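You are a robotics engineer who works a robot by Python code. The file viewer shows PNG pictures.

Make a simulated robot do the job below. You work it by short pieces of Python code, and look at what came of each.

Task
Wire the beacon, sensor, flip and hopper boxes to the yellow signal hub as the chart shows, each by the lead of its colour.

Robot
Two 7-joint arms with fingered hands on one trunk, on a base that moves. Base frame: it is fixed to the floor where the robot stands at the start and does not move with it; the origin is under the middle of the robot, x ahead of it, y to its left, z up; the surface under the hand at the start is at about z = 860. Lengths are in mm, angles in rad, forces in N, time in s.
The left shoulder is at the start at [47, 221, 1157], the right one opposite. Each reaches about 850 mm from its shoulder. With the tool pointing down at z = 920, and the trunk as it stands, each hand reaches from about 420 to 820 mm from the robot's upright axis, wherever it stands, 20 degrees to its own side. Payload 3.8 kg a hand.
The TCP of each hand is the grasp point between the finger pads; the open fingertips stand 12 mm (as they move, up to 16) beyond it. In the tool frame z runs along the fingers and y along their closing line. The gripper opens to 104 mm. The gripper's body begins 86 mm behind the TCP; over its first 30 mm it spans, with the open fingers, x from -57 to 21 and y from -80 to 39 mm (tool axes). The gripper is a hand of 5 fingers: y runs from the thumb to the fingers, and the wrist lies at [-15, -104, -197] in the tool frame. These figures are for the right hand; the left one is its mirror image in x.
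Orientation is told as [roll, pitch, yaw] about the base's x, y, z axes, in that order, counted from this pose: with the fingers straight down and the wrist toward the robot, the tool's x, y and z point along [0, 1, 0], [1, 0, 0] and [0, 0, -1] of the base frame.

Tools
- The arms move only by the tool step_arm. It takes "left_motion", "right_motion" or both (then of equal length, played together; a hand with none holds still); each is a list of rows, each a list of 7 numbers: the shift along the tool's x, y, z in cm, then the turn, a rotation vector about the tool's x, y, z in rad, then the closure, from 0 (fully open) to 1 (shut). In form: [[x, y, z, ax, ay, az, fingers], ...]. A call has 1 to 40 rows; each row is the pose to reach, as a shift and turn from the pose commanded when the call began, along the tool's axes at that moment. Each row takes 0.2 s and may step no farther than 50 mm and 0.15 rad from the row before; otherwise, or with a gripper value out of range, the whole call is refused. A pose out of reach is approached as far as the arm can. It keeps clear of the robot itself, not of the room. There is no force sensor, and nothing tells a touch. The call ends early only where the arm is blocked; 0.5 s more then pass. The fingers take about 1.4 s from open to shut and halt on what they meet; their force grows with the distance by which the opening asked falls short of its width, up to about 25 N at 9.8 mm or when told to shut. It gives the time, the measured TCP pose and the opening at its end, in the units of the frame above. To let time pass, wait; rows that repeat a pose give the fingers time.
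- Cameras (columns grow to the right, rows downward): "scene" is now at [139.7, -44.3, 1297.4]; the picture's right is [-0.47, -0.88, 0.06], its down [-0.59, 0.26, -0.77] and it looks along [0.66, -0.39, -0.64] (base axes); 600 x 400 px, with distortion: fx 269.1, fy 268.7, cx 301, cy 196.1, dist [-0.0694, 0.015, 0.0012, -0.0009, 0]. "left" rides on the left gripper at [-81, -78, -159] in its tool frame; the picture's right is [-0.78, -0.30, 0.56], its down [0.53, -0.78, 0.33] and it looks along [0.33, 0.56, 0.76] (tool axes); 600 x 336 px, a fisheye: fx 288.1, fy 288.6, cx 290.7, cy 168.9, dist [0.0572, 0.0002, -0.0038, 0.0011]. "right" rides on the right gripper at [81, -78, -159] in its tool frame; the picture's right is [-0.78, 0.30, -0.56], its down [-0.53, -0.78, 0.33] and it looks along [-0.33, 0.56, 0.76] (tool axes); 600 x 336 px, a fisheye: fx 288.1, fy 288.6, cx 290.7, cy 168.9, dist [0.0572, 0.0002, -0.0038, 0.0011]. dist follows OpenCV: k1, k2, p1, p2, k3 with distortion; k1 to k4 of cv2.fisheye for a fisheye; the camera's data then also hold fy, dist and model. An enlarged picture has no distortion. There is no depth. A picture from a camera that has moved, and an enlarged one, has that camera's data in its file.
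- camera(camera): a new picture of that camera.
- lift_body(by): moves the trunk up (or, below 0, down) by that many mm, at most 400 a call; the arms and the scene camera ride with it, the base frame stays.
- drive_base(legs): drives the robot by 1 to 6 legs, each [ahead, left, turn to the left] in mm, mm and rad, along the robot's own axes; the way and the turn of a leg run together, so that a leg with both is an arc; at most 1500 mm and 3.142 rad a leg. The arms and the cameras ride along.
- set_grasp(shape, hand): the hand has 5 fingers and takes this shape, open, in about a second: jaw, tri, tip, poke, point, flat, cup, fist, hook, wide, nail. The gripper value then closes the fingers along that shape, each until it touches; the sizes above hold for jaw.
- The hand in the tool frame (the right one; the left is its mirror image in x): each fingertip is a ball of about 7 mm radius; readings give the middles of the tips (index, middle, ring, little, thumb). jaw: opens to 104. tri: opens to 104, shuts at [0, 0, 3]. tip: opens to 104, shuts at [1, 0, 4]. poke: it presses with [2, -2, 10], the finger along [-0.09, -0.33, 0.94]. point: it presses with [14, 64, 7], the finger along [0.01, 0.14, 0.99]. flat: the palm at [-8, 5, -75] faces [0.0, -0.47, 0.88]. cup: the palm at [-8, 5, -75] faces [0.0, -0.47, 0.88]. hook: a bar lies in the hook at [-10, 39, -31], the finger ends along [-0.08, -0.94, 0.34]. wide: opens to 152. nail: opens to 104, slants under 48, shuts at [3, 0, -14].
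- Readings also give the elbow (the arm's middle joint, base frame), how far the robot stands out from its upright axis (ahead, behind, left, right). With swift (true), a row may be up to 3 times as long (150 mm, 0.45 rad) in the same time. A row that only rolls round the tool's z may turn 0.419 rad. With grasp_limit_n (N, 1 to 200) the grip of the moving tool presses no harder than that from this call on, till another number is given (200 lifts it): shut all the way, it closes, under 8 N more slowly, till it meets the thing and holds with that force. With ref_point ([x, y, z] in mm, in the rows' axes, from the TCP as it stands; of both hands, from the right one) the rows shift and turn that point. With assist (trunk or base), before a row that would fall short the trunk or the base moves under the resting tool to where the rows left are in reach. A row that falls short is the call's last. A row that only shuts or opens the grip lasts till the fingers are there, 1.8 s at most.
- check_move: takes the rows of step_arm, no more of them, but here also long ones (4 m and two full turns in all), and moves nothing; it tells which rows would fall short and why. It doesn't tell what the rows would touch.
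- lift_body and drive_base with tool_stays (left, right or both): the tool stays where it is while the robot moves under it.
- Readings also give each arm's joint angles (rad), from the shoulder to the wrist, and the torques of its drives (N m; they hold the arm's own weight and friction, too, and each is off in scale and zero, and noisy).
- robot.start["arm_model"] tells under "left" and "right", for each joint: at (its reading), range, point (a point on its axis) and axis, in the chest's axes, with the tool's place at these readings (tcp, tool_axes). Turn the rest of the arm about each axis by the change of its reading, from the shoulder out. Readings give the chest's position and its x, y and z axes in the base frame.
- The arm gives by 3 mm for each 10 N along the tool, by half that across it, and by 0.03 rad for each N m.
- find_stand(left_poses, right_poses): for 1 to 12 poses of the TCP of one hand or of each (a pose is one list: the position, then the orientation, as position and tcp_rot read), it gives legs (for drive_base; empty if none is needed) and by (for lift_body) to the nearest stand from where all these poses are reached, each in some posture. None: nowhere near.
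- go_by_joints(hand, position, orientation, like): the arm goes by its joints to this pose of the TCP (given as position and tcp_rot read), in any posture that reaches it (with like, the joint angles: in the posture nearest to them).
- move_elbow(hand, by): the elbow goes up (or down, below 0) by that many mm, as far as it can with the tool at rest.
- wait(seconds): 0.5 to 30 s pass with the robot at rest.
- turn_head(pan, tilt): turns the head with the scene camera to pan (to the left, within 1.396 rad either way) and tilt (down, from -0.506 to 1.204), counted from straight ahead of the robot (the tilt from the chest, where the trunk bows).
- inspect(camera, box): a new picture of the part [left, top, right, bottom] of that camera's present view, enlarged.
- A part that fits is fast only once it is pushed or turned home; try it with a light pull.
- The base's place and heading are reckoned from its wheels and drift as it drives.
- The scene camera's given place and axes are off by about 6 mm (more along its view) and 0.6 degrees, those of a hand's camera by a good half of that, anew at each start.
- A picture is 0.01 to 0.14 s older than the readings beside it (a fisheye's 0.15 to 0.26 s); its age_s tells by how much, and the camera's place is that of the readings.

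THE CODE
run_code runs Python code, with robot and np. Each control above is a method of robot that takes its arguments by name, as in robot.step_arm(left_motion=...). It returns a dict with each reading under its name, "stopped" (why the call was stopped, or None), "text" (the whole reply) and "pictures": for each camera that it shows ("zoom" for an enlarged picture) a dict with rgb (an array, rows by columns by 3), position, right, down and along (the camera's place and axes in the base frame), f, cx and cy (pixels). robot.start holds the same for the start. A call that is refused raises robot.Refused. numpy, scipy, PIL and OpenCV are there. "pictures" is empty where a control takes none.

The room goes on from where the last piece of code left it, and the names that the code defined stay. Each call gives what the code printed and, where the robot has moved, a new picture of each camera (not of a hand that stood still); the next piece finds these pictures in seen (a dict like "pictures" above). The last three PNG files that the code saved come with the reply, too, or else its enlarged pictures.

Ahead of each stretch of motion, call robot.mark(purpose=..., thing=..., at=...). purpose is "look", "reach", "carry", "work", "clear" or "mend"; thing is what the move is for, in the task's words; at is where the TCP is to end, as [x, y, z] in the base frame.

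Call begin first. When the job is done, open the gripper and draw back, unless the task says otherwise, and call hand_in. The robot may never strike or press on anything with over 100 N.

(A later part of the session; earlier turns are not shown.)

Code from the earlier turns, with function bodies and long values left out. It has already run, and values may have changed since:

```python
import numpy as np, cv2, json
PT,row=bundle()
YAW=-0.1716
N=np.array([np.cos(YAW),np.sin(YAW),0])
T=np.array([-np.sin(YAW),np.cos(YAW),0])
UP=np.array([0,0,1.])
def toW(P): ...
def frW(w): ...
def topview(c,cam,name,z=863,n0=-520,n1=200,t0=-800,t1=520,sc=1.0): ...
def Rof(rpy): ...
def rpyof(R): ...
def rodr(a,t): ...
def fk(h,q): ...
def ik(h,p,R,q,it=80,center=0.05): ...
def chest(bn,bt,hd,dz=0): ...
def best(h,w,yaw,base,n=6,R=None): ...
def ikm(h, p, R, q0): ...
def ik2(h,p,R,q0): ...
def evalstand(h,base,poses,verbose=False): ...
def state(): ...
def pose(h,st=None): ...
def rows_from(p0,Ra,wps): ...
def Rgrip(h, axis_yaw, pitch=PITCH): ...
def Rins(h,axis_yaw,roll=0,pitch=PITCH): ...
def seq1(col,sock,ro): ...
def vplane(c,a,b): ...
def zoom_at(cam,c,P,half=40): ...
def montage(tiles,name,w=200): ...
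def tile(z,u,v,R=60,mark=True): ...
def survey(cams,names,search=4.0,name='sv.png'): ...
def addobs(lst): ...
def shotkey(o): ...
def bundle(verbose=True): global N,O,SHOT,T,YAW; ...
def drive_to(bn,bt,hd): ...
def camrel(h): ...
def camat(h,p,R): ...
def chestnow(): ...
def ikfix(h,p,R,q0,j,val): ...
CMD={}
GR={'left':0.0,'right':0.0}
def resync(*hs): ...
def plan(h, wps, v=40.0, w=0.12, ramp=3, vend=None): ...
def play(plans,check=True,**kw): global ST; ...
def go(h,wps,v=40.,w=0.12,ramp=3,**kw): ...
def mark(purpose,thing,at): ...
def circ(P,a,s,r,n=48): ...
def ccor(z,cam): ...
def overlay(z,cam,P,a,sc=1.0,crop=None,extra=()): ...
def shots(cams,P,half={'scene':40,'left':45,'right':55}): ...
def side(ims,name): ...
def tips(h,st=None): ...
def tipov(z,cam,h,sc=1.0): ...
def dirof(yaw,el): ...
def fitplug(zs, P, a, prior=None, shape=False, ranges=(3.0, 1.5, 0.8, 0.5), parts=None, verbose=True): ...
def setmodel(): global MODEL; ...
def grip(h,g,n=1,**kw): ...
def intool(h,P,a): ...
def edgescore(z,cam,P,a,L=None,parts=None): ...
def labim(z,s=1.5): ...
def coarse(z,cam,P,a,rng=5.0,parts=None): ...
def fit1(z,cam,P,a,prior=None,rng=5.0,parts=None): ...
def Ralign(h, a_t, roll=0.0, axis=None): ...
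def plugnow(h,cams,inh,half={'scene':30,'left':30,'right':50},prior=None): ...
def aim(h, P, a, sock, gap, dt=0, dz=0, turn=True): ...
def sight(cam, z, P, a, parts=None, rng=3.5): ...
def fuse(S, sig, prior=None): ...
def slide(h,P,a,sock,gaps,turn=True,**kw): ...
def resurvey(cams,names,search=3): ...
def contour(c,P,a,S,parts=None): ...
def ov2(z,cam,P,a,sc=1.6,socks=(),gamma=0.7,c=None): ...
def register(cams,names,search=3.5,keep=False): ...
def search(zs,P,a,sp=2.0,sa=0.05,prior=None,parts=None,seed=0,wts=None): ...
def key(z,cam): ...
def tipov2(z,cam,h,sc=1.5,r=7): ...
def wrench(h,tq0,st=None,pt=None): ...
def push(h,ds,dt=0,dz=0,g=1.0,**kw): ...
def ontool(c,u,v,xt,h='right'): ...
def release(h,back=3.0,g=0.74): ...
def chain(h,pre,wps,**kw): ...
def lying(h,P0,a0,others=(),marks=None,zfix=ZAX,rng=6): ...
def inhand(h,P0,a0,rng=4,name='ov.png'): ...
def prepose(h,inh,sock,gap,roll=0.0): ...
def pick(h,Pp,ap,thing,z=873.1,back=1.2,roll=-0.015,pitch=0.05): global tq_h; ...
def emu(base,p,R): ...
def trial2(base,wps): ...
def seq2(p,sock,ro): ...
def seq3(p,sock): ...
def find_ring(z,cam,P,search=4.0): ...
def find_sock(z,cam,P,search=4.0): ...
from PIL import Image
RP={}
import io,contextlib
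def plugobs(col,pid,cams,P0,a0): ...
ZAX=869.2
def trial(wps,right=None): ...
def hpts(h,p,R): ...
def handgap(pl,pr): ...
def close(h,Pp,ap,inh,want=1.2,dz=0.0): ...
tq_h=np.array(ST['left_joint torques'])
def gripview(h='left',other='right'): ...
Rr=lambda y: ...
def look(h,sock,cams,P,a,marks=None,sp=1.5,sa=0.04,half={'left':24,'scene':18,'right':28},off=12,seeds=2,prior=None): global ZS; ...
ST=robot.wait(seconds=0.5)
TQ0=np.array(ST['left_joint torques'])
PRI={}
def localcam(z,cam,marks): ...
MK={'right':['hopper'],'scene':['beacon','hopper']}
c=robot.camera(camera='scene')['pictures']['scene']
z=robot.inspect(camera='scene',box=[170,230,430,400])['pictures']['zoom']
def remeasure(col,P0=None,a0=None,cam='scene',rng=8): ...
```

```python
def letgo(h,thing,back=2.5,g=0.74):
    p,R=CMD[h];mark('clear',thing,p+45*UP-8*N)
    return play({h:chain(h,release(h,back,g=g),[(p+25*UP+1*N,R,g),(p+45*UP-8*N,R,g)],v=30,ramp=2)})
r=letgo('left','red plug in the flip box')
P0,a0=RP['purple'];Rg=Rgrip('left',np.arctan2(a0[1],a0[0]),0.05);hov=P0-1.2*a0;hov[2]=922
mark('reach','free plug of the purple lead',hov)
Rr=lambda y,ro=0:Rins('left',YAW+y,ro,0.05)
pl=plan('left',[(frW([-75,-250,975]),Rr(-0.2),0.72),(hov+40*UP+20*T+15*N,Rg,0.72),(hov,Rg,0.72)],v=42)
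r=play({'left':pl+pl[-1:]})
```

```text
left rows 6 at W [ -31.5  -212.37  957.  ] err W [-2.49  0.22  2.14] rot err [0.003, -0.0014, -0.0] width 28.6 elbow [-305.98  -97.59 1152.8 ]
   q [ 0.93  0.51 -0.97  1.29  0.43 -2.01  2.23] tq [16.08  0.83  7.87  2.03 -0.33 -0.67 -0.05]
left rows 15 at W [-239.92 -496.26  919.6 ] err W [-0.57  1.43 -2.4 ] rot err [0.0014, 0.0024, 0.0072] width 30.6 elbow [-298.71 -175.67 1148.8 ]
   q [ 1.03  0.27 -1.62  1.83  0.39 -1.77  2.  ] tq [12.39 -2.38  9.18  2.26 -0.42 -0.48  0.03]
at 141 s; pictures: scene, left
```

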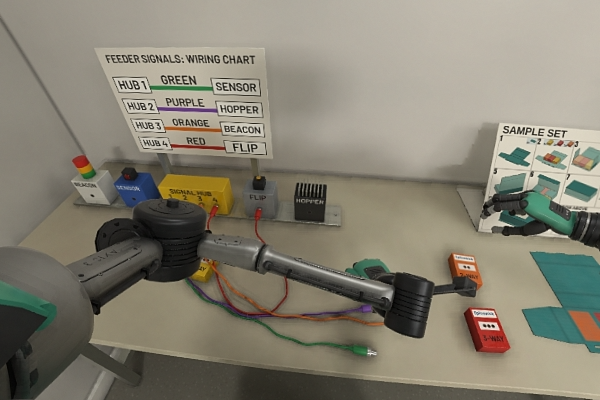

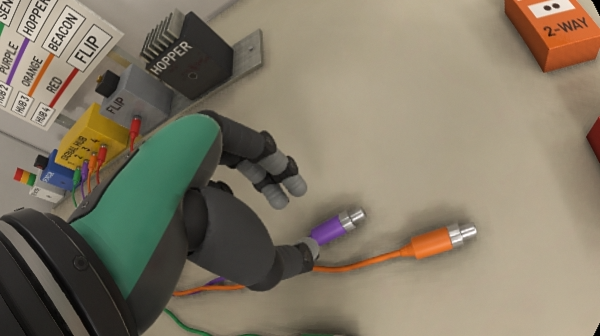

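```python
P0,a0=RP['purple']
res=lying('left',P0,a0,zfix=ZAX)
import shutil;shutil.copy('ov.png','ly.png')
MK={'right':['hopper'],'scene':['beacon','sensor','hopper']}
P,a=look('left','flip',['right','scene'],PT['flip']-21.2*N,N,marks=MK,seeds=2,sp=1.0,sa=0.02)
```

```text
left inliers 92 of 100; W [-237.6  -498.27  867.97] yaw-YAW -1.330 el -0.007 {}
left by commanded pose [-236.92 -499.78  870.38] at table height [-236.57 -499.31  869.2 ] yaw -1.337 el -0.005
right ['hopper'] [-1.1  -2.78  0.05 -0.67  0.2   0.03]
scene ['beacon', 'sensor', 'hopper'] [ 0.15  0.31  0.14 -0.9   0.04  0.12]
cands [(array([10.72,  0.35, -0.12]), 0.579), (array([10.71,  0.34, -0.12]), 0.579)]
right inliers 85 of 126; scene inliers 99 of 126; W [ -21.2  -212.5   906.32] yaw-YAW 0.036 el 0.001 {}
TIP - socket [10.77  0.41 -0.1 ] dir% [99.94  3.59  0.14] in commanded tool [224.56 280.57   4.46] [-0.21  0.98  0.01]
at 141 s; pictures: ly.png, sv.png, ov.png
```

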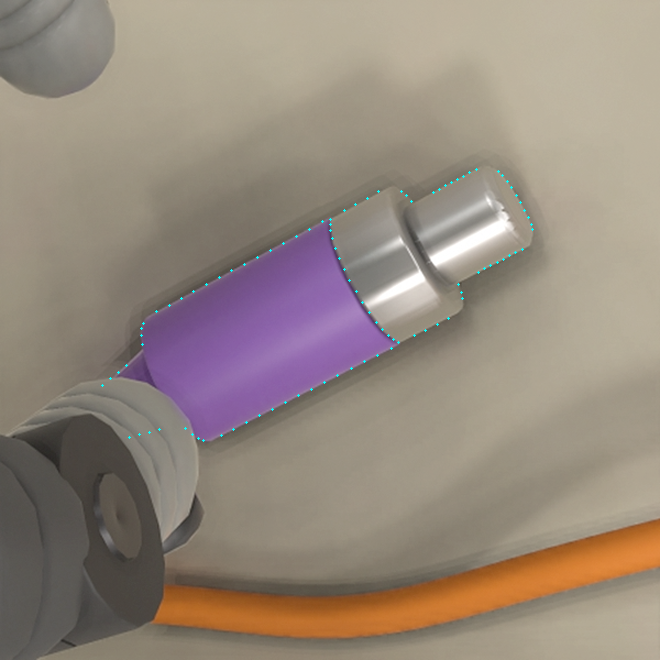

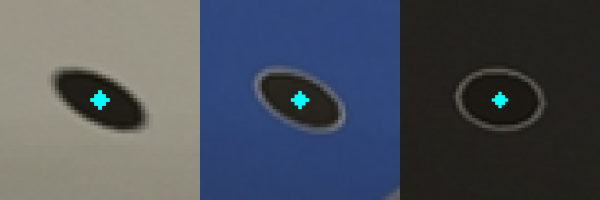

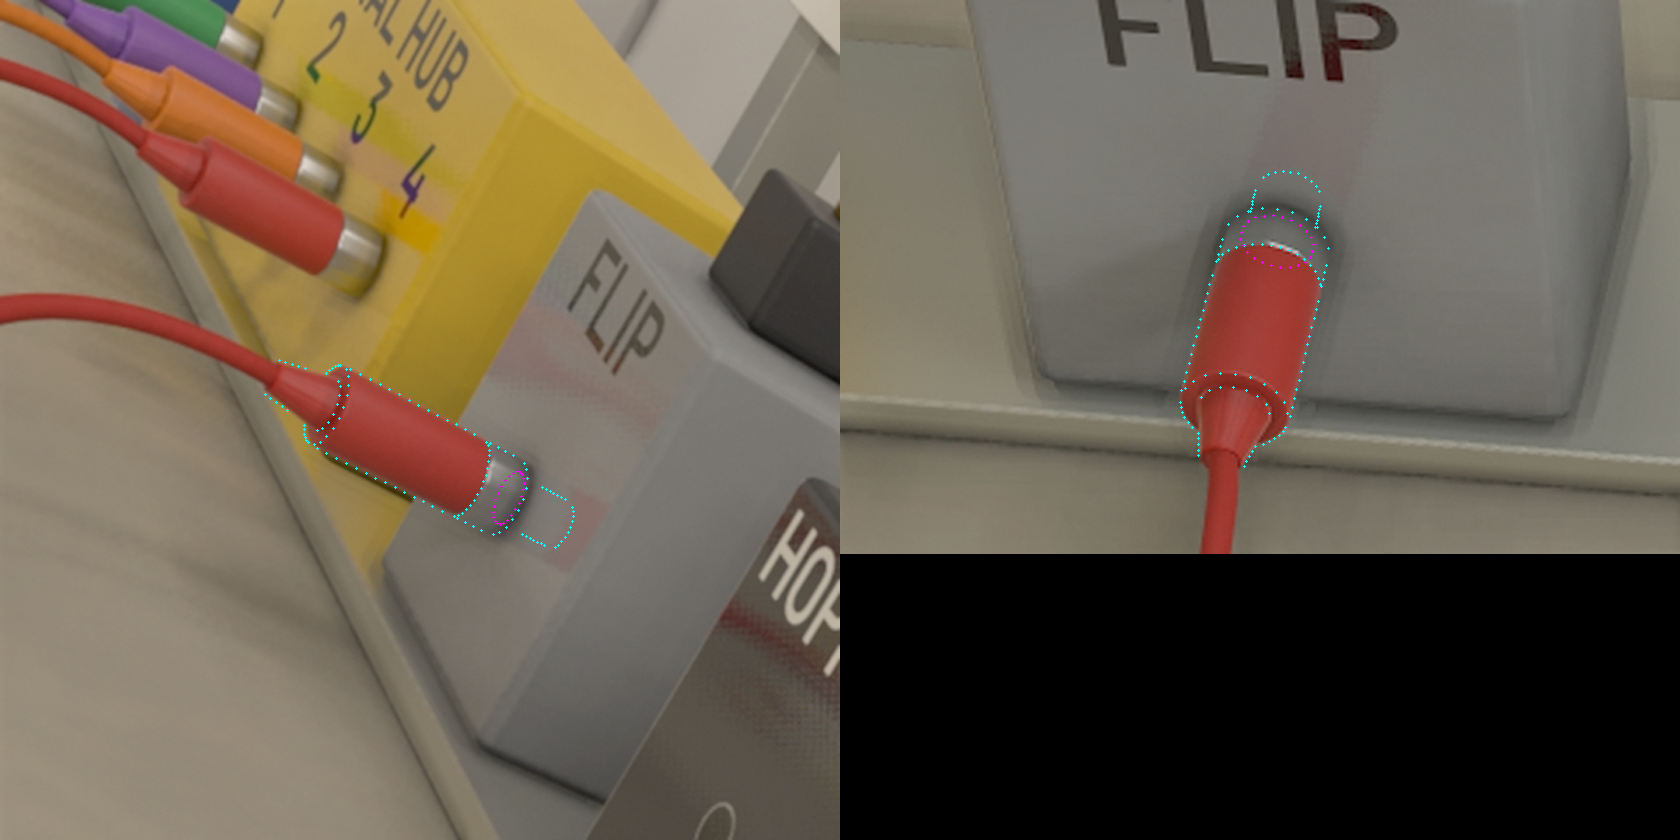

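```python
Pp=frW([-237.0,-499.4,ZAX]);ap=dirof(YAW-1.333,0)
def pick(h,Pp,ap,thing,z=872,back=1.2,roll=-0.015,pitch=0.05,g=0.73):
    global tq_h
    tq_h=np.array(ST[h+'_joint torques'])
    Rg=Rins(h,np.arctan2(ap[1],ap[0]),roll=roll,pitch=pitch);tgt=Pp-back*ap;tgt[2]=z
    mark('reach',thing,tgt)
    pl=plan(h,[(tgt,Rg,g)],v=18,ramp=3)
    r=play({h:pl+pl[-1:]});print('force',wrench(h,tq_h)[0],r[h+'_fingertips'])
    return r
r=pick('left',Pp,ap,'free plug of the purple lead',z=872.3,g=0.755)
INH=inhand('left',Pp,ap)
```

```text
left rows 6 at W [-236.87 -500.5   871.8 ] err W [ 0.41 -2.27 -0.5 ] rot err [0.001, 0.0002, 0.0054] width 26.6 elbow [-309.19 -179.07 1133.6 ]
   q [ 0.98  0.24 -1.69  1.71  0.33 -1.67  2.04] tq [11.62 -3.35  8.49  1.96 -0.44 -0.47  0.04]
force [ 0.23 -0.14 -0.97] [[-9.2, 20.0, 3.5], [8.0, 19.7, 4.2], [26.0, -6.6, -56.0], [37.1, -7.2, -62.2], [-0.3, -21.1, 3.0]]
left inliers 99 of 100; W [-237.07 -498.74  867.32] yaw-YAW -1.329 el -0.009 {}
own camera: in tool [1.97 0.17 4.39] [-0.998, -0.001, 0.058]
at 143 s; pictures: scene, left, ov.png
```

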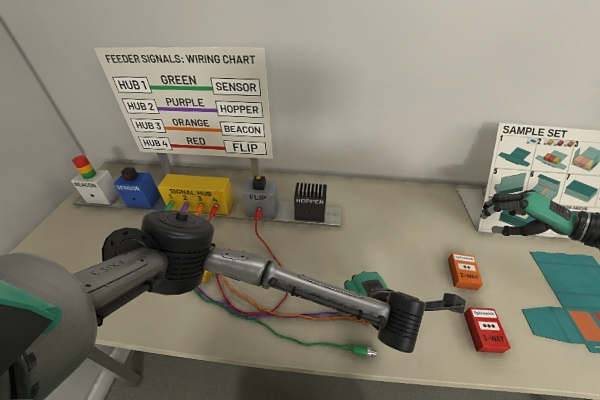

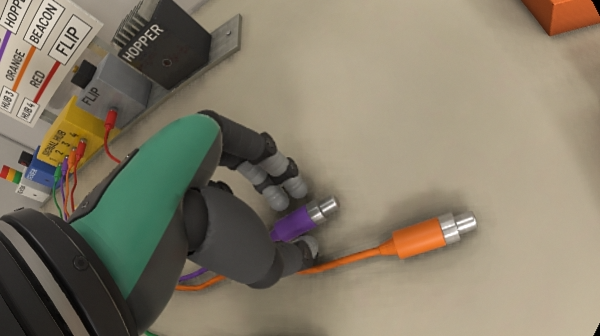

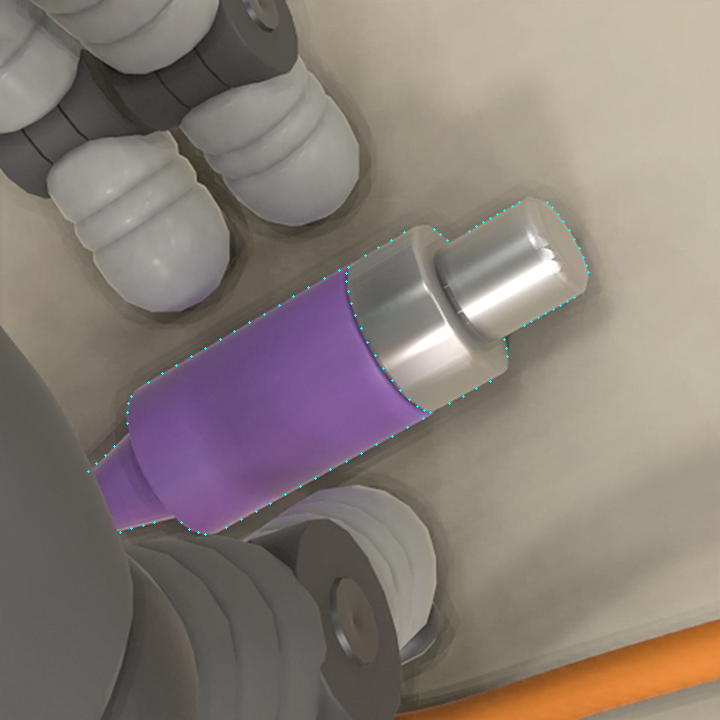

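```python
def close(h,Pp,ap,inh,want=1.2,dz=0.0):
    global tq_h
    tq_h=np.array(ST[h+'_joint torques'])
    p,R=CMD[h];s=1 if h=='right' else -1;g=max(GR[h],0.0)
    dx=s*inh[0][0]-want;dy=inh[0][1]
    p=p+np.clip(dx,-3,3)*ap*(abs(dx)>0.7)+R[:,1]*np.clip(dy,-3,3)*(abs(dy)>1.5)+dz*UP
    r=play({h:[(p,R,g),(p,R,0.78),(p,R,1.0),(p,R,1.0),(p,R,1.0)]},check=False,grasp_limit_n=14);print(r['t'],r[h+'_fingertips'],wrench(h,tq_h)[0])
    return inhand(h,Pp,ap)
INH=close('left',Pp,ap,INH,dz=-2.6)
```

```text
left rows 5 at W [-237.72 -495.48  871.2 ] err W [ 0.27 -0.16  1.5 ] rot err [0.0014, -0.0017, 0.0054] width 17.7 elbow [-308.95 -181.06 1136.2 ]
   q [ 0.98  0.24 -1.69  1.72  0.32 -1.67  2.04] tq [10.67 -2.89  7.51  1.68  0.1  -0.39 -0.07]
144.1 [[-8.4, 12.5, 2.9], [7.6, 14.1, 1.8], [25.0, -6.2, -64.4], [36.5, -6.3, -69.2], [-0.2, -11.1, 1.1]] [-0.97  0.33 -2.95]
left inliers 84 of 100; W [-235.3  -496.97  866.85] yaw-YAW -1.345 el -0.001 {}
own camera: in tool [-1.82  1.92  4.48] [-0.999, -0.017, 0.049]
at 144 s; pictures: scene, left, ov.png
```

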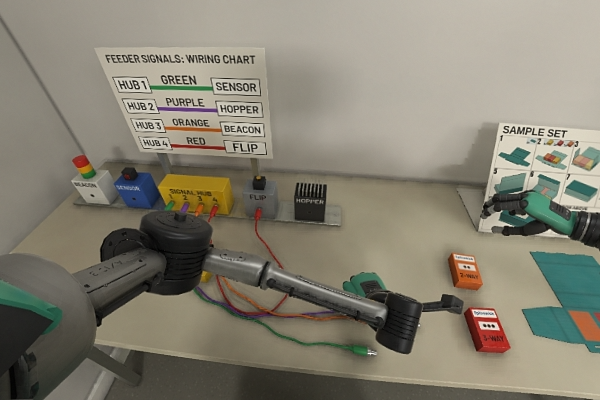

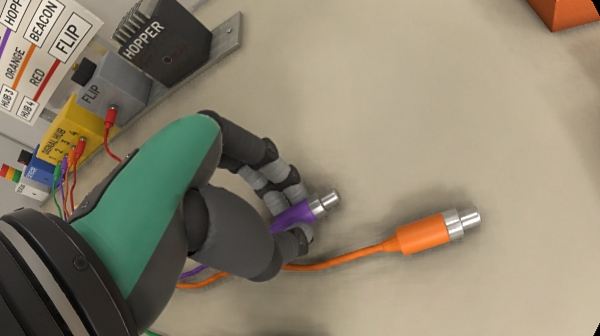

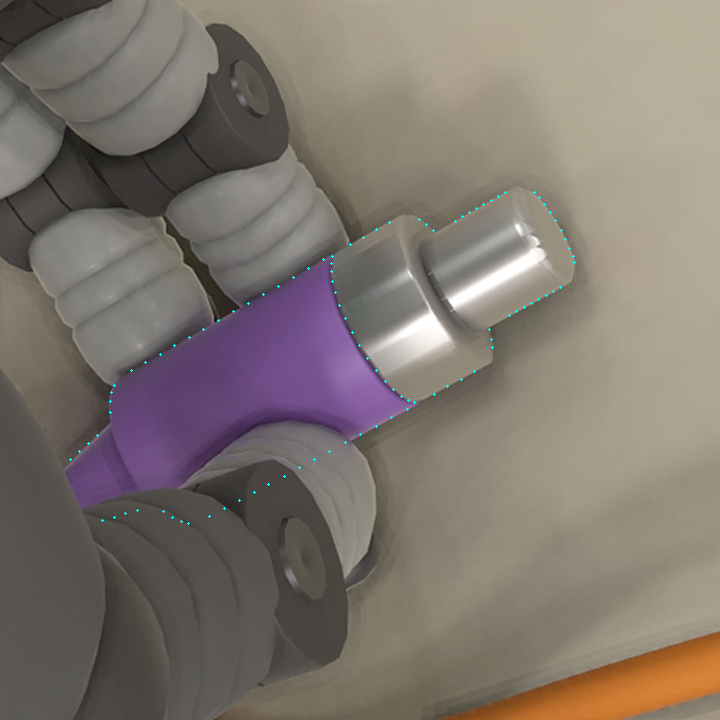

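```python
try: gripview()
except Exception as e: print(e)
z=robot.inspect(camera='right',box=[0,75,70,145])['pictures']['zoom'];Image.fromarray(z['rgb']).save('z.png')
```

```text
right inliers 64 of 100; W [-235.34 -502.54  868.81] yaw-YAW -1.348 el 0.007 {}
at 144 s; pictures: ov.png, z.png
```

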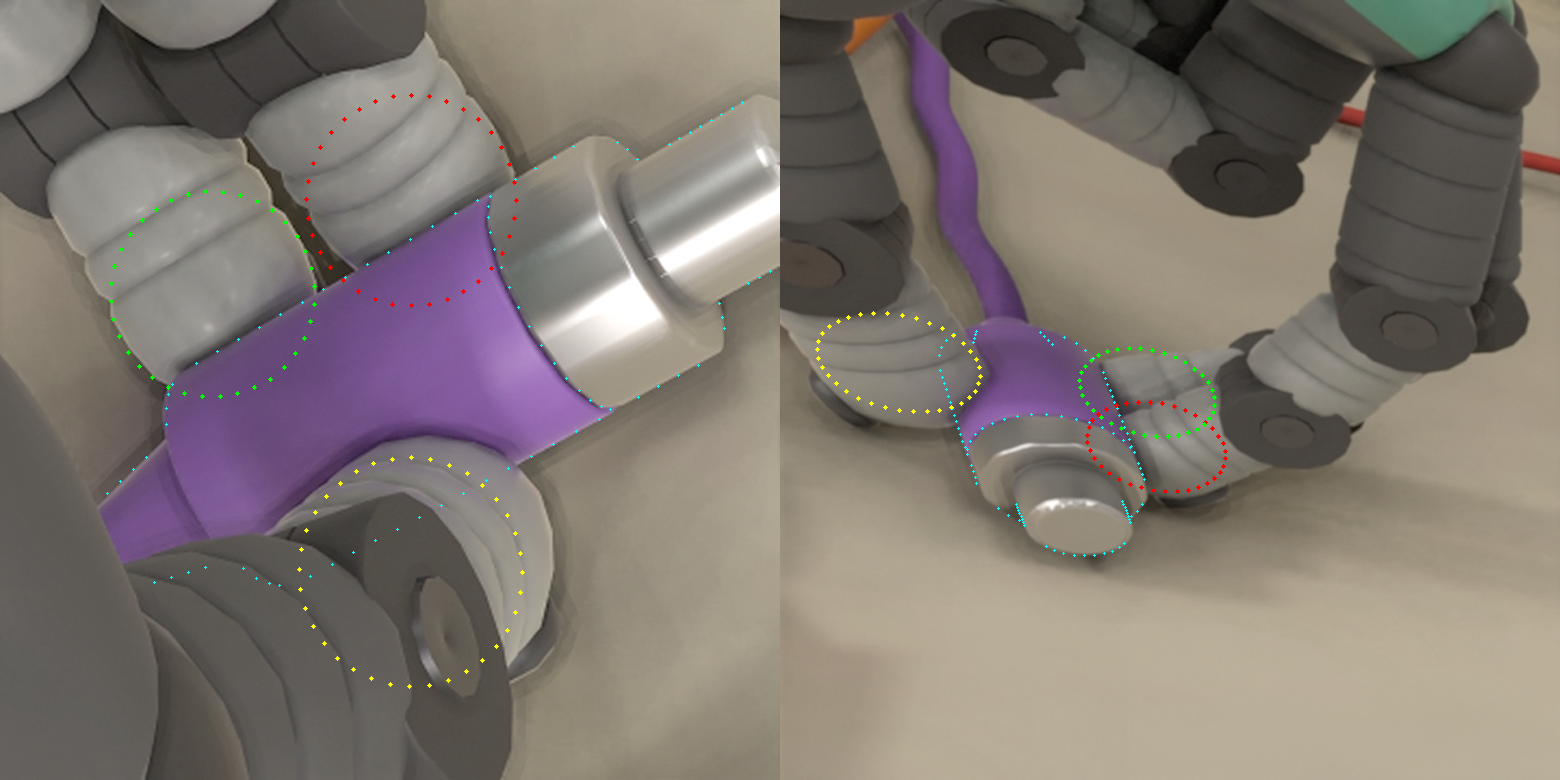

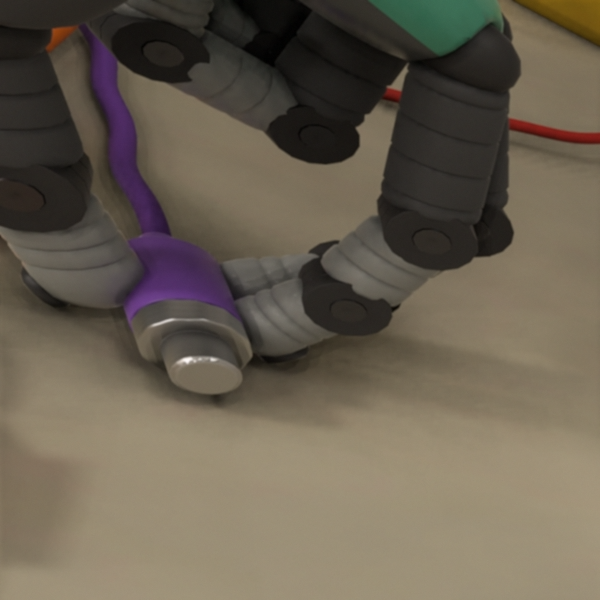

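```python
def register(cams,names,search=3.5,keep=False):
    with contextlib.redirect_stdout(io.StringIO()): o=survey(cams,names,search=search,name='/tmp/sv.png') if names else []
    for cam in cams:
        m=[(x[0],x[2],x[3],x[4]) for x in o if x[1]==cam]
        if m: print(cam,[x[0] for x in m],localcam(m[0][1],cam,m)*[1,1,1,1e3,1e3,1e3])
        else:
            print(cam,'no sockets seen')
            if cam in PRI: SHOT[key(robot.camera(camera=cam)['pictures'][cam],cam)]=PRI[cam].copy()
    if keep: addobs(o)
    return o
PRI['scene']=np.array([0.18,0.31,0.18,-0.86e-3,0.02e-3,0.14e-3])
p,R=CMD['left'];inh=(np.array([0.8,2.0,3.3]),INH[1])
p1,R1=prepose('left',inh,'hopper',6.5,0.22);print(toW(p1),rpyof(R1))
wps=[(p+25*UP,R,1),(frW([-205,-480,940]),Rr(-1.05,0.03),1),(frW([-125,-400,945]),Rr(-0.35,0.15),1),(p1-32*N+5*UP,R1,1),(p1-14*N,R1,1),(p1,R1,1)]
pl=plan('left',wps,v=35);print(len(pl),handgap(pl,[(*CMD['right'],0.72)]).min())
mark('carry','purple lead to the hopper box',p1)
r=play({'left':pl+pl[-1:]*2})
TQ0=np.array(ST['left_joint torques']);print(ST['left_fingertips'])
```

```text
[ -37.94 -352.57  910.27] [-0.05  0.22  1.42]
15 189.0
left rows 17 at W [ -37.17 -350.46  909.3 ] err W [ 0.77  2.11 -0.97] rot err [0.0028, 0.0025, 0.002] width 15.7 elbow [-295.15 -182.27 1159.4 ]
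   q [ 1.02  0.23 -1.09  1.    0.62 -1.82  2.42] tq [16.43 -0.83  6.86  2.55 -0.22 -0.64  0.05]
[[-7.7, 13.4, 4.1], [8.9, 12.9, 3.2], [25.8, -3.9, -65.8], [36.5, -5.5, -70.4], [-1.3, -11.4, 2.2]]
at 148 s; pictures: scene, left
```

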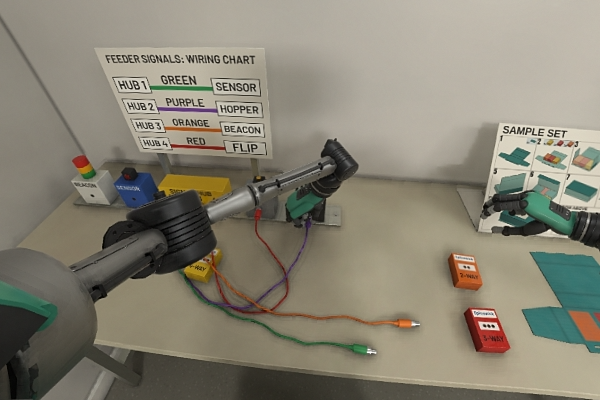

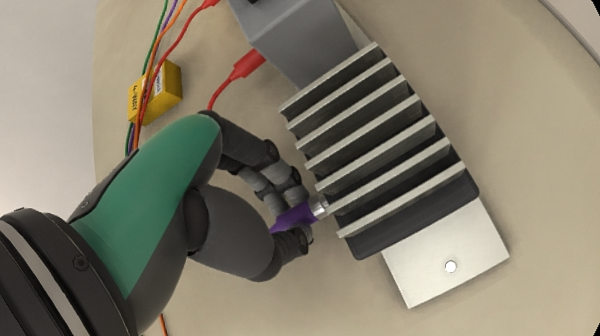

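```python
MK={'right':['hopper'],'scene':['beacon','sensor']}
P,a=look('left','hopper',['right','scene'],PT['hopper']-38.5*N+0.5*T,N,marks=MK,seeds=3,sp=1.8,sa=0.03)
```

```text
right ['hopper'] [-1.02 -2.51  0.12 -1.03  0.35  0.01]
scene ['beacon', 'sensor'] [ 0.21  0.28  0.18 -0.81  0.04  0.12]
cands [(array([-5.3 ,  0.28,  0.88]), 0.576), (array([-5.3 ,  0.28,  0.87]), 0.576), (array([-5.3 ,  0.28,  0.87]), 0.576)]
right inliers 95 of 126; scene inliers 82 of 126; W [ -37.34 -350.98  907.71] yaw-YAW -0.004 el -0.008 {}
TIP - socket [-5.23  0.25  0.87] dir% [100.    -0.43  -0.82] in commanded tool [-0.53  2.11  2.18] [-1.   -0.02  0.06]
at 148 s; pictures: sv.png, ov.png
```

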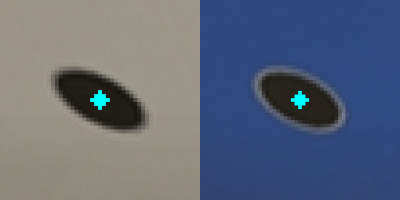

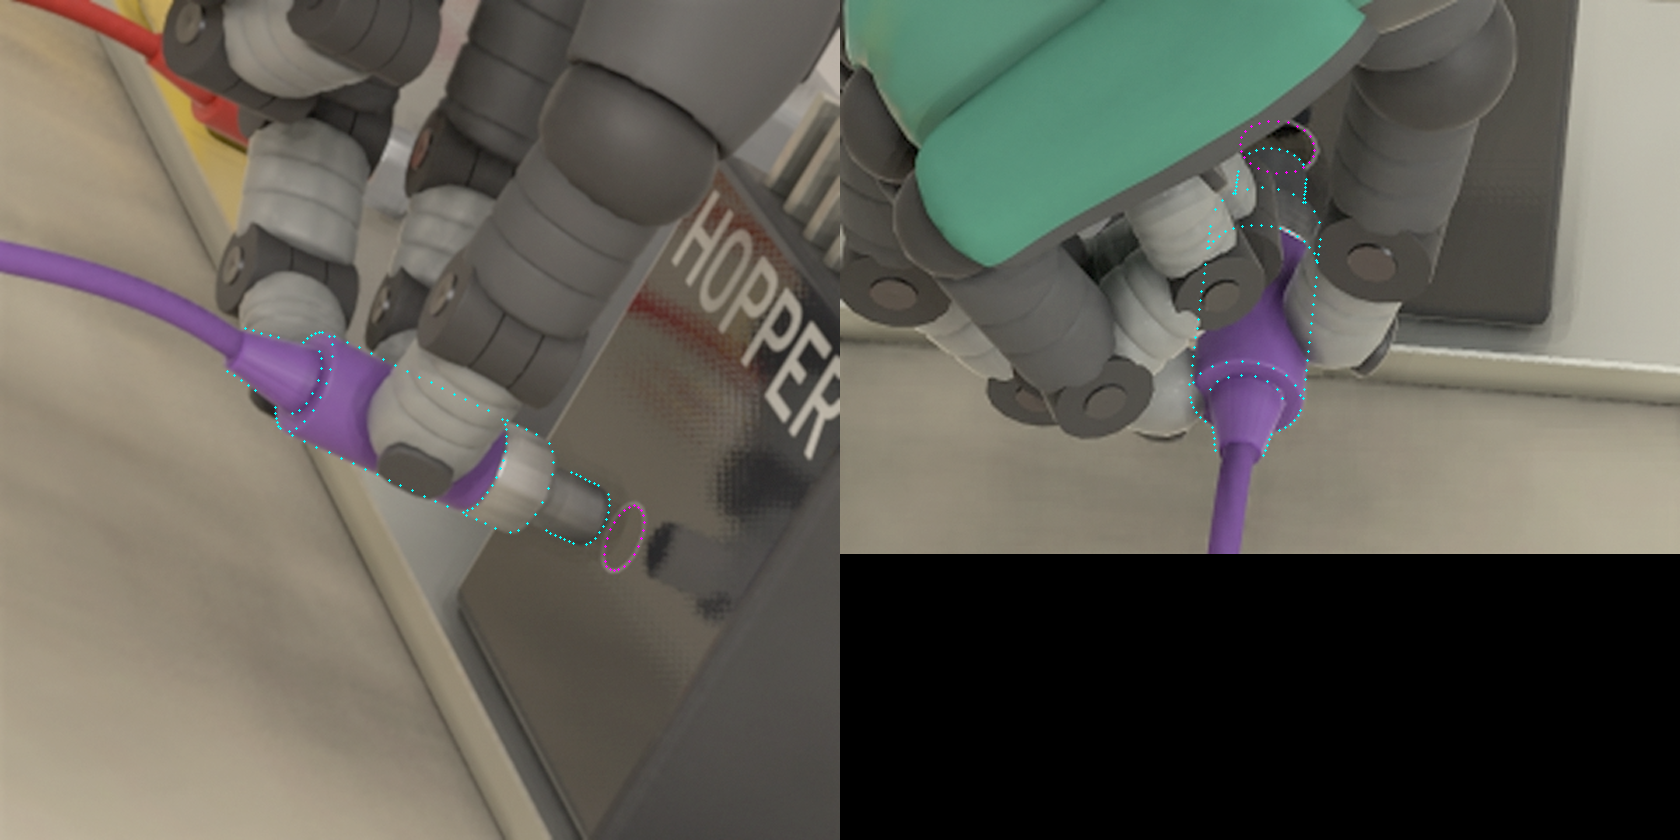

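```python
PRI['right']=np.array([-1.02,-2.51,0.12,-1.03e-3,0.35e-3,0.01e-3])
r=slide('left',P,a,'hopper',[3.5,2,1.4,1.4,1.4],turn=0.5,dz=0.3,dt=-0.2)
MK={'right':[],'scene':['beacon','sensor']}
P,a=look('left','hopper',['right','scene'],PT['hopper']-33.2*N,N,marks=MK,seeds=3,sp=1.0,sa=0.02);print(wrench('left',TQ0)[0],ST['t'])
```

```text
left rows 5 at W [ -34.07 -351.97  908.  ] err W [ 0.05  1.12 -1.57] rot err [0.0028, 0.0066, -0.0001] width 15.7 elbow [-293.24 -185.8  1159.2 ]
   q [ 1.03  0.22 -1.09  0.97  0.62 -1.81  2.42] tq [16.84 -0.7   7.    2.42 -0.15 -0.65  0.01]
right no sockets seen
scene ['beacon', 'sensor'] [ 0.2   0.3   0.17 -0.83 -0.    0.1 ]
cands [(array([-1.54,  0.14, -0.67]), 0.589), (array([-1.53,  0.16, -0.67]), 0.589), (array([-1.53,  0.15, -0.68]), 0.589)]
right inliers 101 of 126; scene inliers 75 of 126; W [ -33.66 -351.89  906.25] yaw-YAW 0.028 el -0.013 {}
TIP - socket [-1.57  0.36 -0.76] dir% [99.95  2.76 -1.32] in commanded tool [-0.33  1.89  3.  ] [-1.    0.01  0.06]
[-0.2  -0.07  0.05] 148.7
at 149 s; pictures: scene, sv.png, ov.png
```

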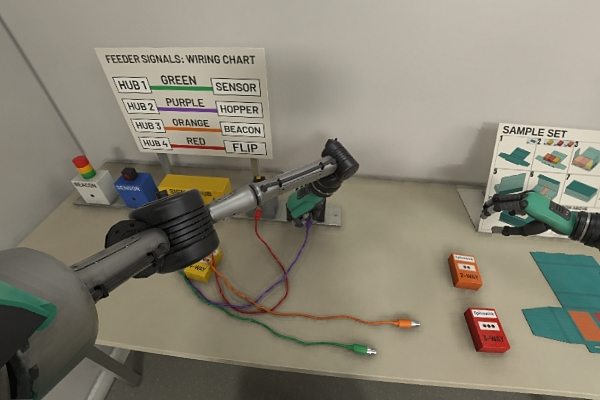

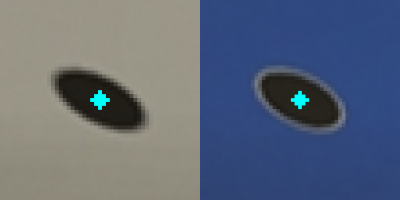

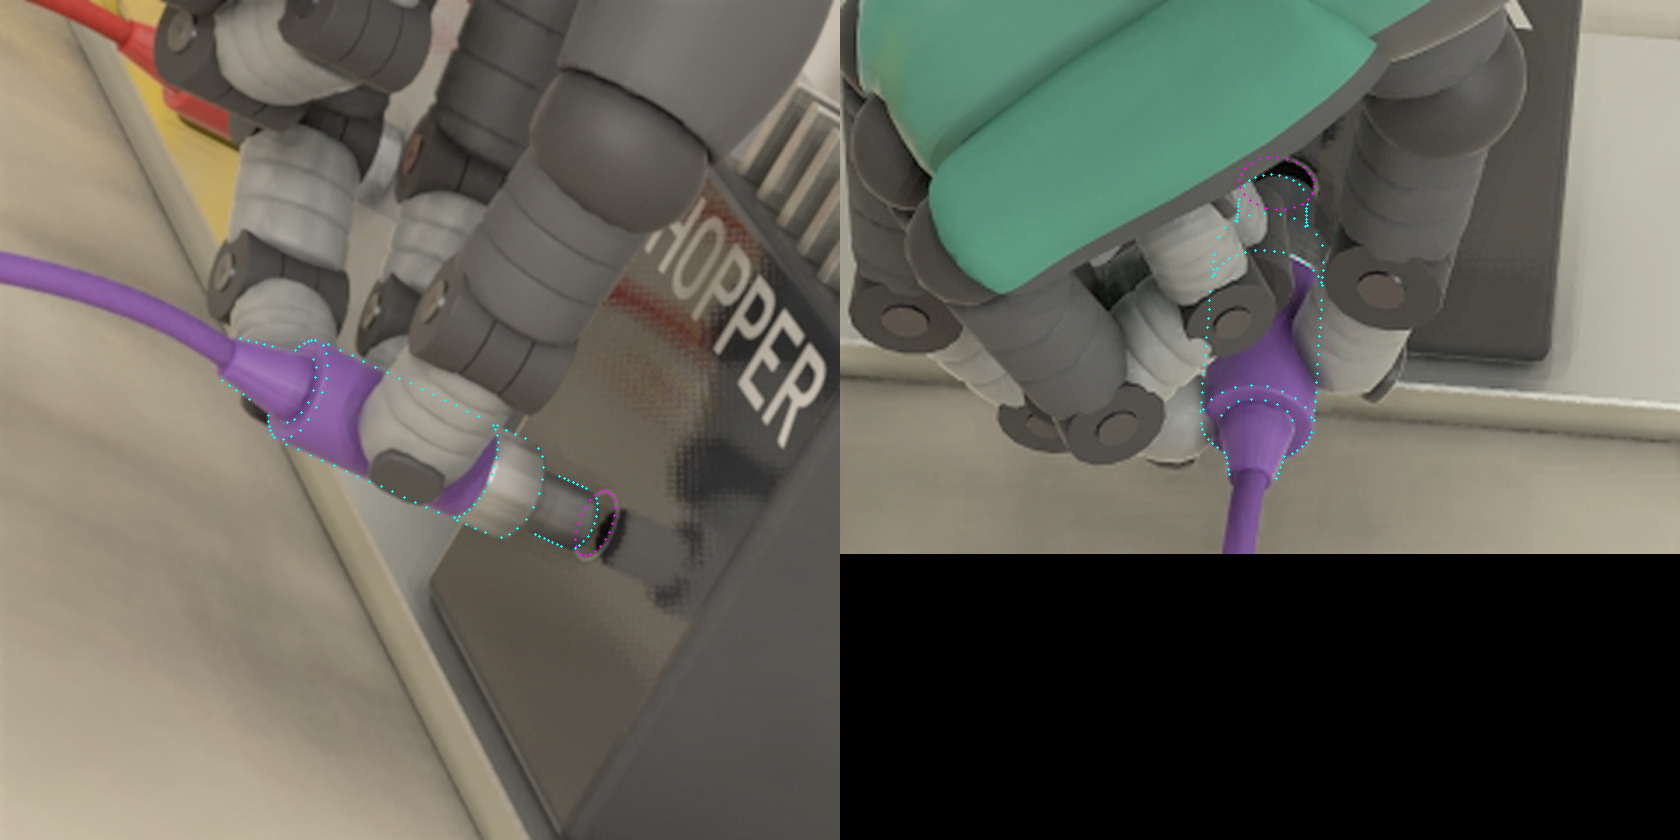

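```python
r=push('left',[0.3,1.2,2.8,4.8,4.8,4.8],dt=0,dz=0.9);print('force',wrench('left',TQ0)[0])
P,a=look('left','hopper',['right','scene'],PT['hopper']-30*N,N,marks=MK,seeds=3,sp=1.2,sa=0.02)
```

```text
left rows 6 at W [ -29.84 -352.36  910.1 ] err W [-0.53  0.72 -0.37] rot err [0.0028, 0.0085, -0.0006] width 15.0 elbow [-292.86 -189.79 1162.4 ]
   q [ 1.04  0.21 -1.09  0.94  0.62 -1.81  2.4 ] tq [18.86 -0.94  7.44  2.71 -0.71  0.07  0.17]
force [ 3.74 -0.99  0.89]
right no sockets seen
scene ['beacon', 'sensor'] [ 0.2   0.27  0.15 -0.77 -0.08  0.08]
cands [(array([ 0.67, -2.38,  0.74]), 0.568), (array([ 0.67, -2.39,  0.74]), 0.568), (array([ 0.68, -2.38,  0.74]), 0.568)]
right inliers 98 of 126; scene inliers 90 of 126; W [ -31.36 -353.24  907.75] yaw-YAW -0.011 el -0.013 {}
TIP - socket [ 0.74 -2.25  0.74] dir% [99.98 -1.15 -1.33] in commanded tool [2.18 0.49 2.58] [-1.   -0.03  0.07]
at 150 s; pictures: scene, sv.png, ov.png
```

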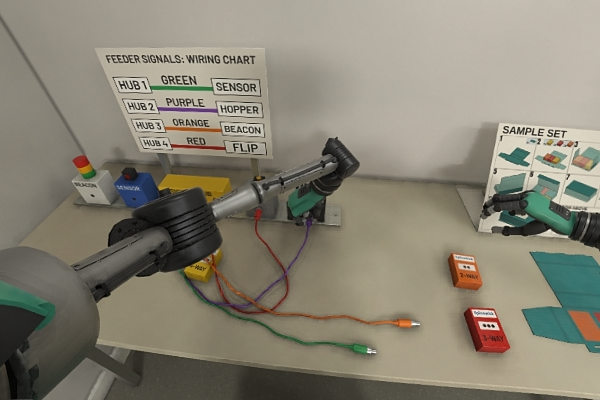

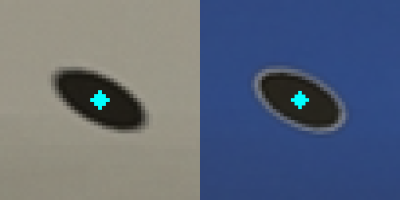

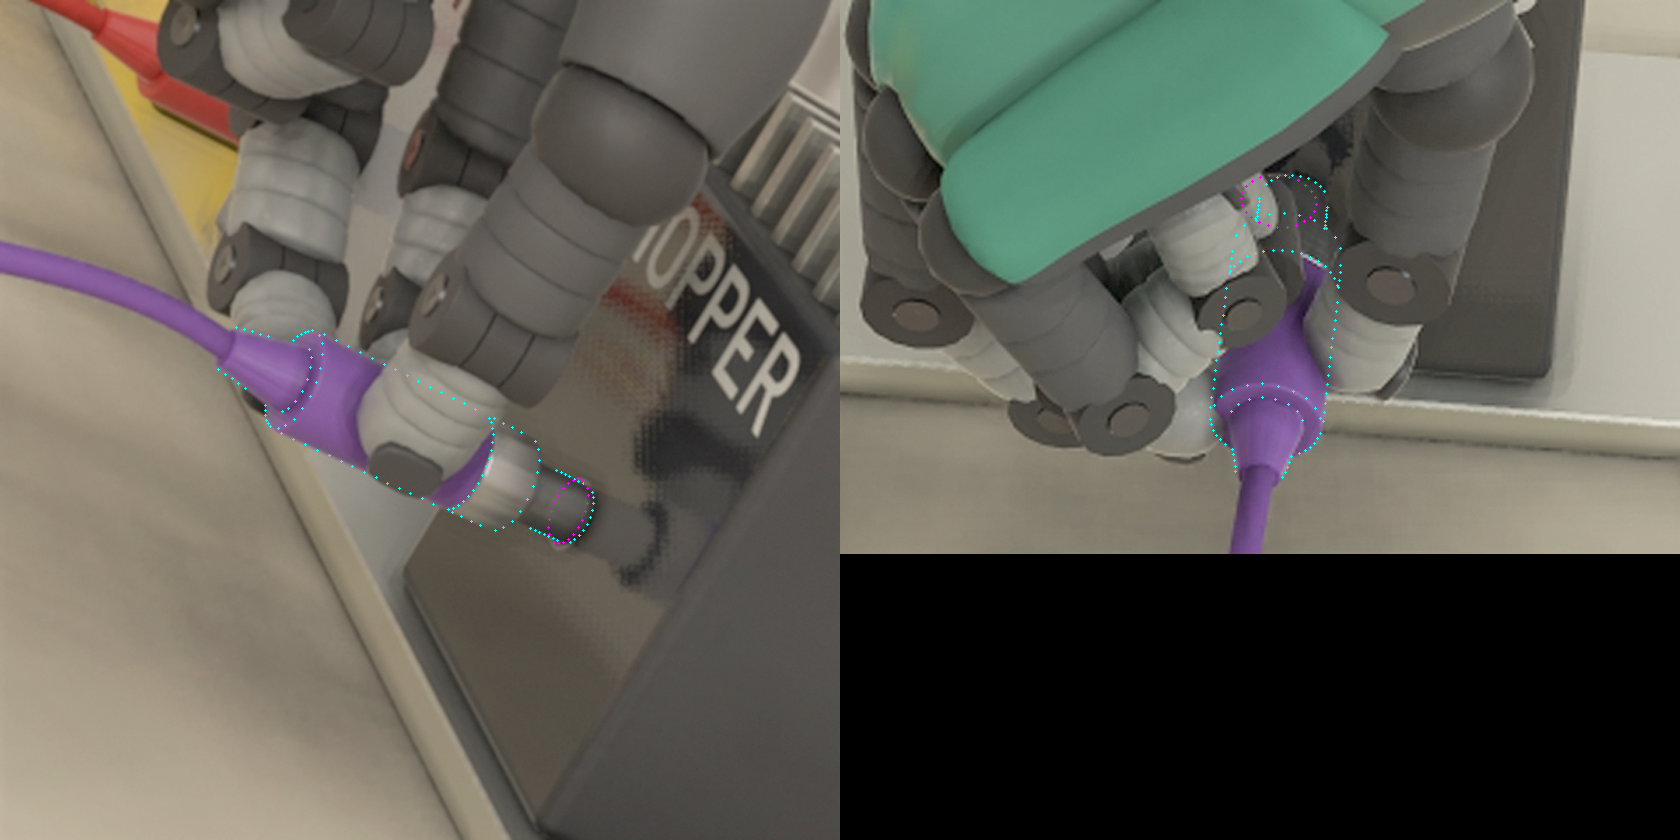

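```python
mark('mend','purple plug at the hopper socket',CMD['left'][0]-2.8*N+2.2*T)
p,R=CMD['left']
r=play({'left':[(p-2.8*N,R,1),(p-2.8*N+2.2*T-0.4*UP,R,1),(p-2.8*N+2.2*T-0.4*UP,R,1),(p-2.8*N+2.2*T-0.4*UP,R,1)]});print('force',wrench('left',TQ0)[0])
P,a=look('left','hopper',['right','scene'],PT['hopper']-32.3*N,N,marks=MK,seeds=3,sp=1.2,sa=0.02)
```

```text
left rows 4 at W [ -32.19 -349.31  909.  ] err W [-0.07  1.57 -1.07] rot err [0.0028, 0.0056, -0.0009] width 15.0 elbow [-292.07 -189.66 1161.8 ]
   q [ 1.03  0.22 -1.09  0.96  0.62 -1.81  2.41] tq [16.78 -1.43  6.96  2.27 -0.16 -0.67  0.01]
force [-0.3  -0.09 -0.  ]
right no sockets seen
scene ['beacon', 'sensor'] [ 0.19  0.28  0.18 -0.8   0.01  0.13]
cands [(array([ 0.81, -0.31, -0.2 ]), 0.602), (array([ 0.83, -0.25, -0.2 ]), 0.602), (array([ 0.77, -0.42, -0.19]), 0.602)]
right inliers 103 of 126; scene inliers 85 of 126; W [ -31.26 -350.98  906.16] yaw-YAW -0.021 el 0.007 {}
TIP - socket [ 0.84 -0.3  -0.21] dir% [99.98 -2.11  0.69] in commanded tool [-0.66  0.75  3.89] [-1.   -0.04  0.05]
at 151 s; pictures: scene, sv.png, ov.png
```

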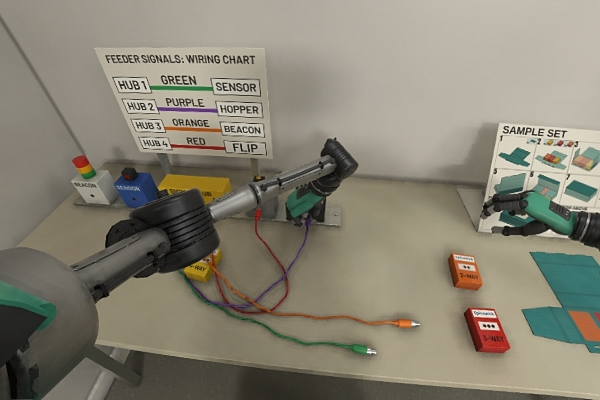

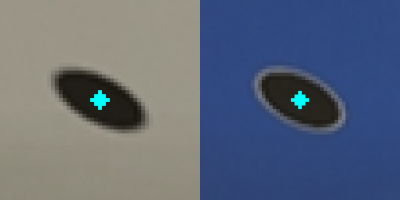

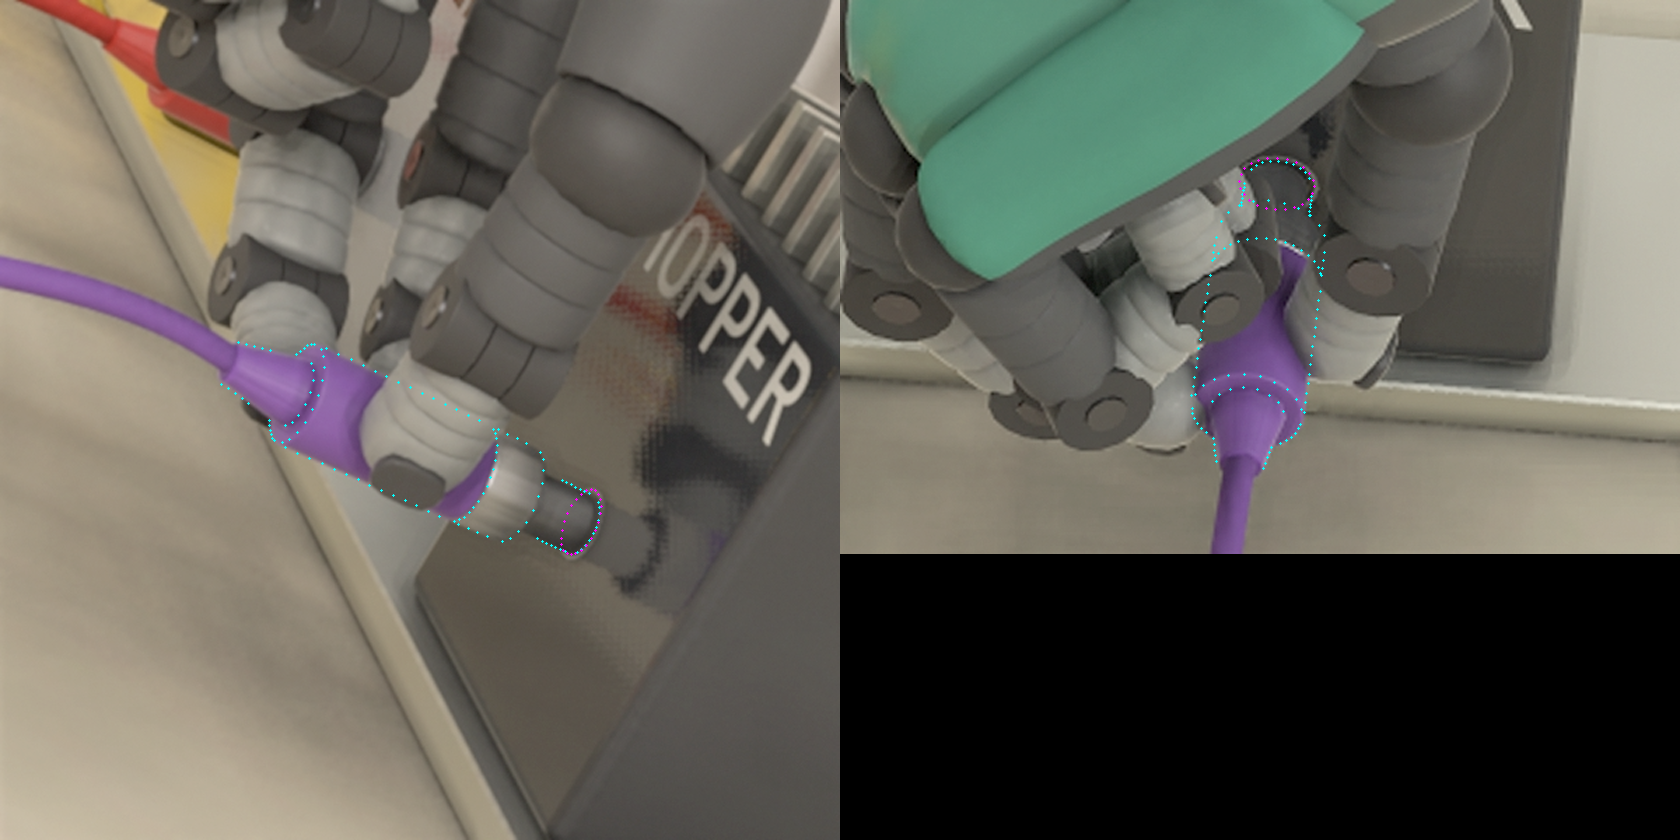

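```python
mark('work','push the purple plug into the hopper socket',CMD['left'][0]+18*N)
r=push('left',[1.2,2.4,3.6,3.6,3.6],dt=0.2,dz=0.2);print('force',wrench('left',TQ0)[0])
P,a=look('left','hopper',['right','scene'],PT['hopper']-29.3*N,N,marks=MK,seeds=3,sp=1.2,sa=0.02)
```

```text
left rows 5 at W [ -29.23 -350.03  909.3 ] err W [-0.71  0.66 -0.97] rot err [0.0038, 0.0066, -0.0001] width 14.5 elbow [-290.39 -191.81 1162.2 ]
   q [ 1.04  0.21 -1.09  0.94  0.62 -1.8   2.4 ] tq [18.31 -1.02  7.16  2.4  -0.57 -0.19  0.1 ]
force [ 2.48 -0.46  0.43]
right no sockets seen
scene ['beacon', 'sensor'] [ 0.19  0.27  0.16 -0.77 -0.03  0.08]
cands [(array([ 2.72, -0.21, -0.52]), 0.584), (array([ 2.72, -0.21, -0.51]), 0.584), (array([ 2.72, -0.2 , -0.51]), 0.584)]
right inliers 102 of 126; scene inliers 76 of 126; W [ -29.26 -351.18  906.94] yaw-YAW -0.014 el -0.021 {}
TIP - socket [ 2.84 -0.26 -0.31] dir% [99.97 -1.36 -2.08] in commanded tool [0.92 0.26 3.32] [-1.   -0.03  0.08]
at 152 s; pictures: scene, sv.png, ov.png
```

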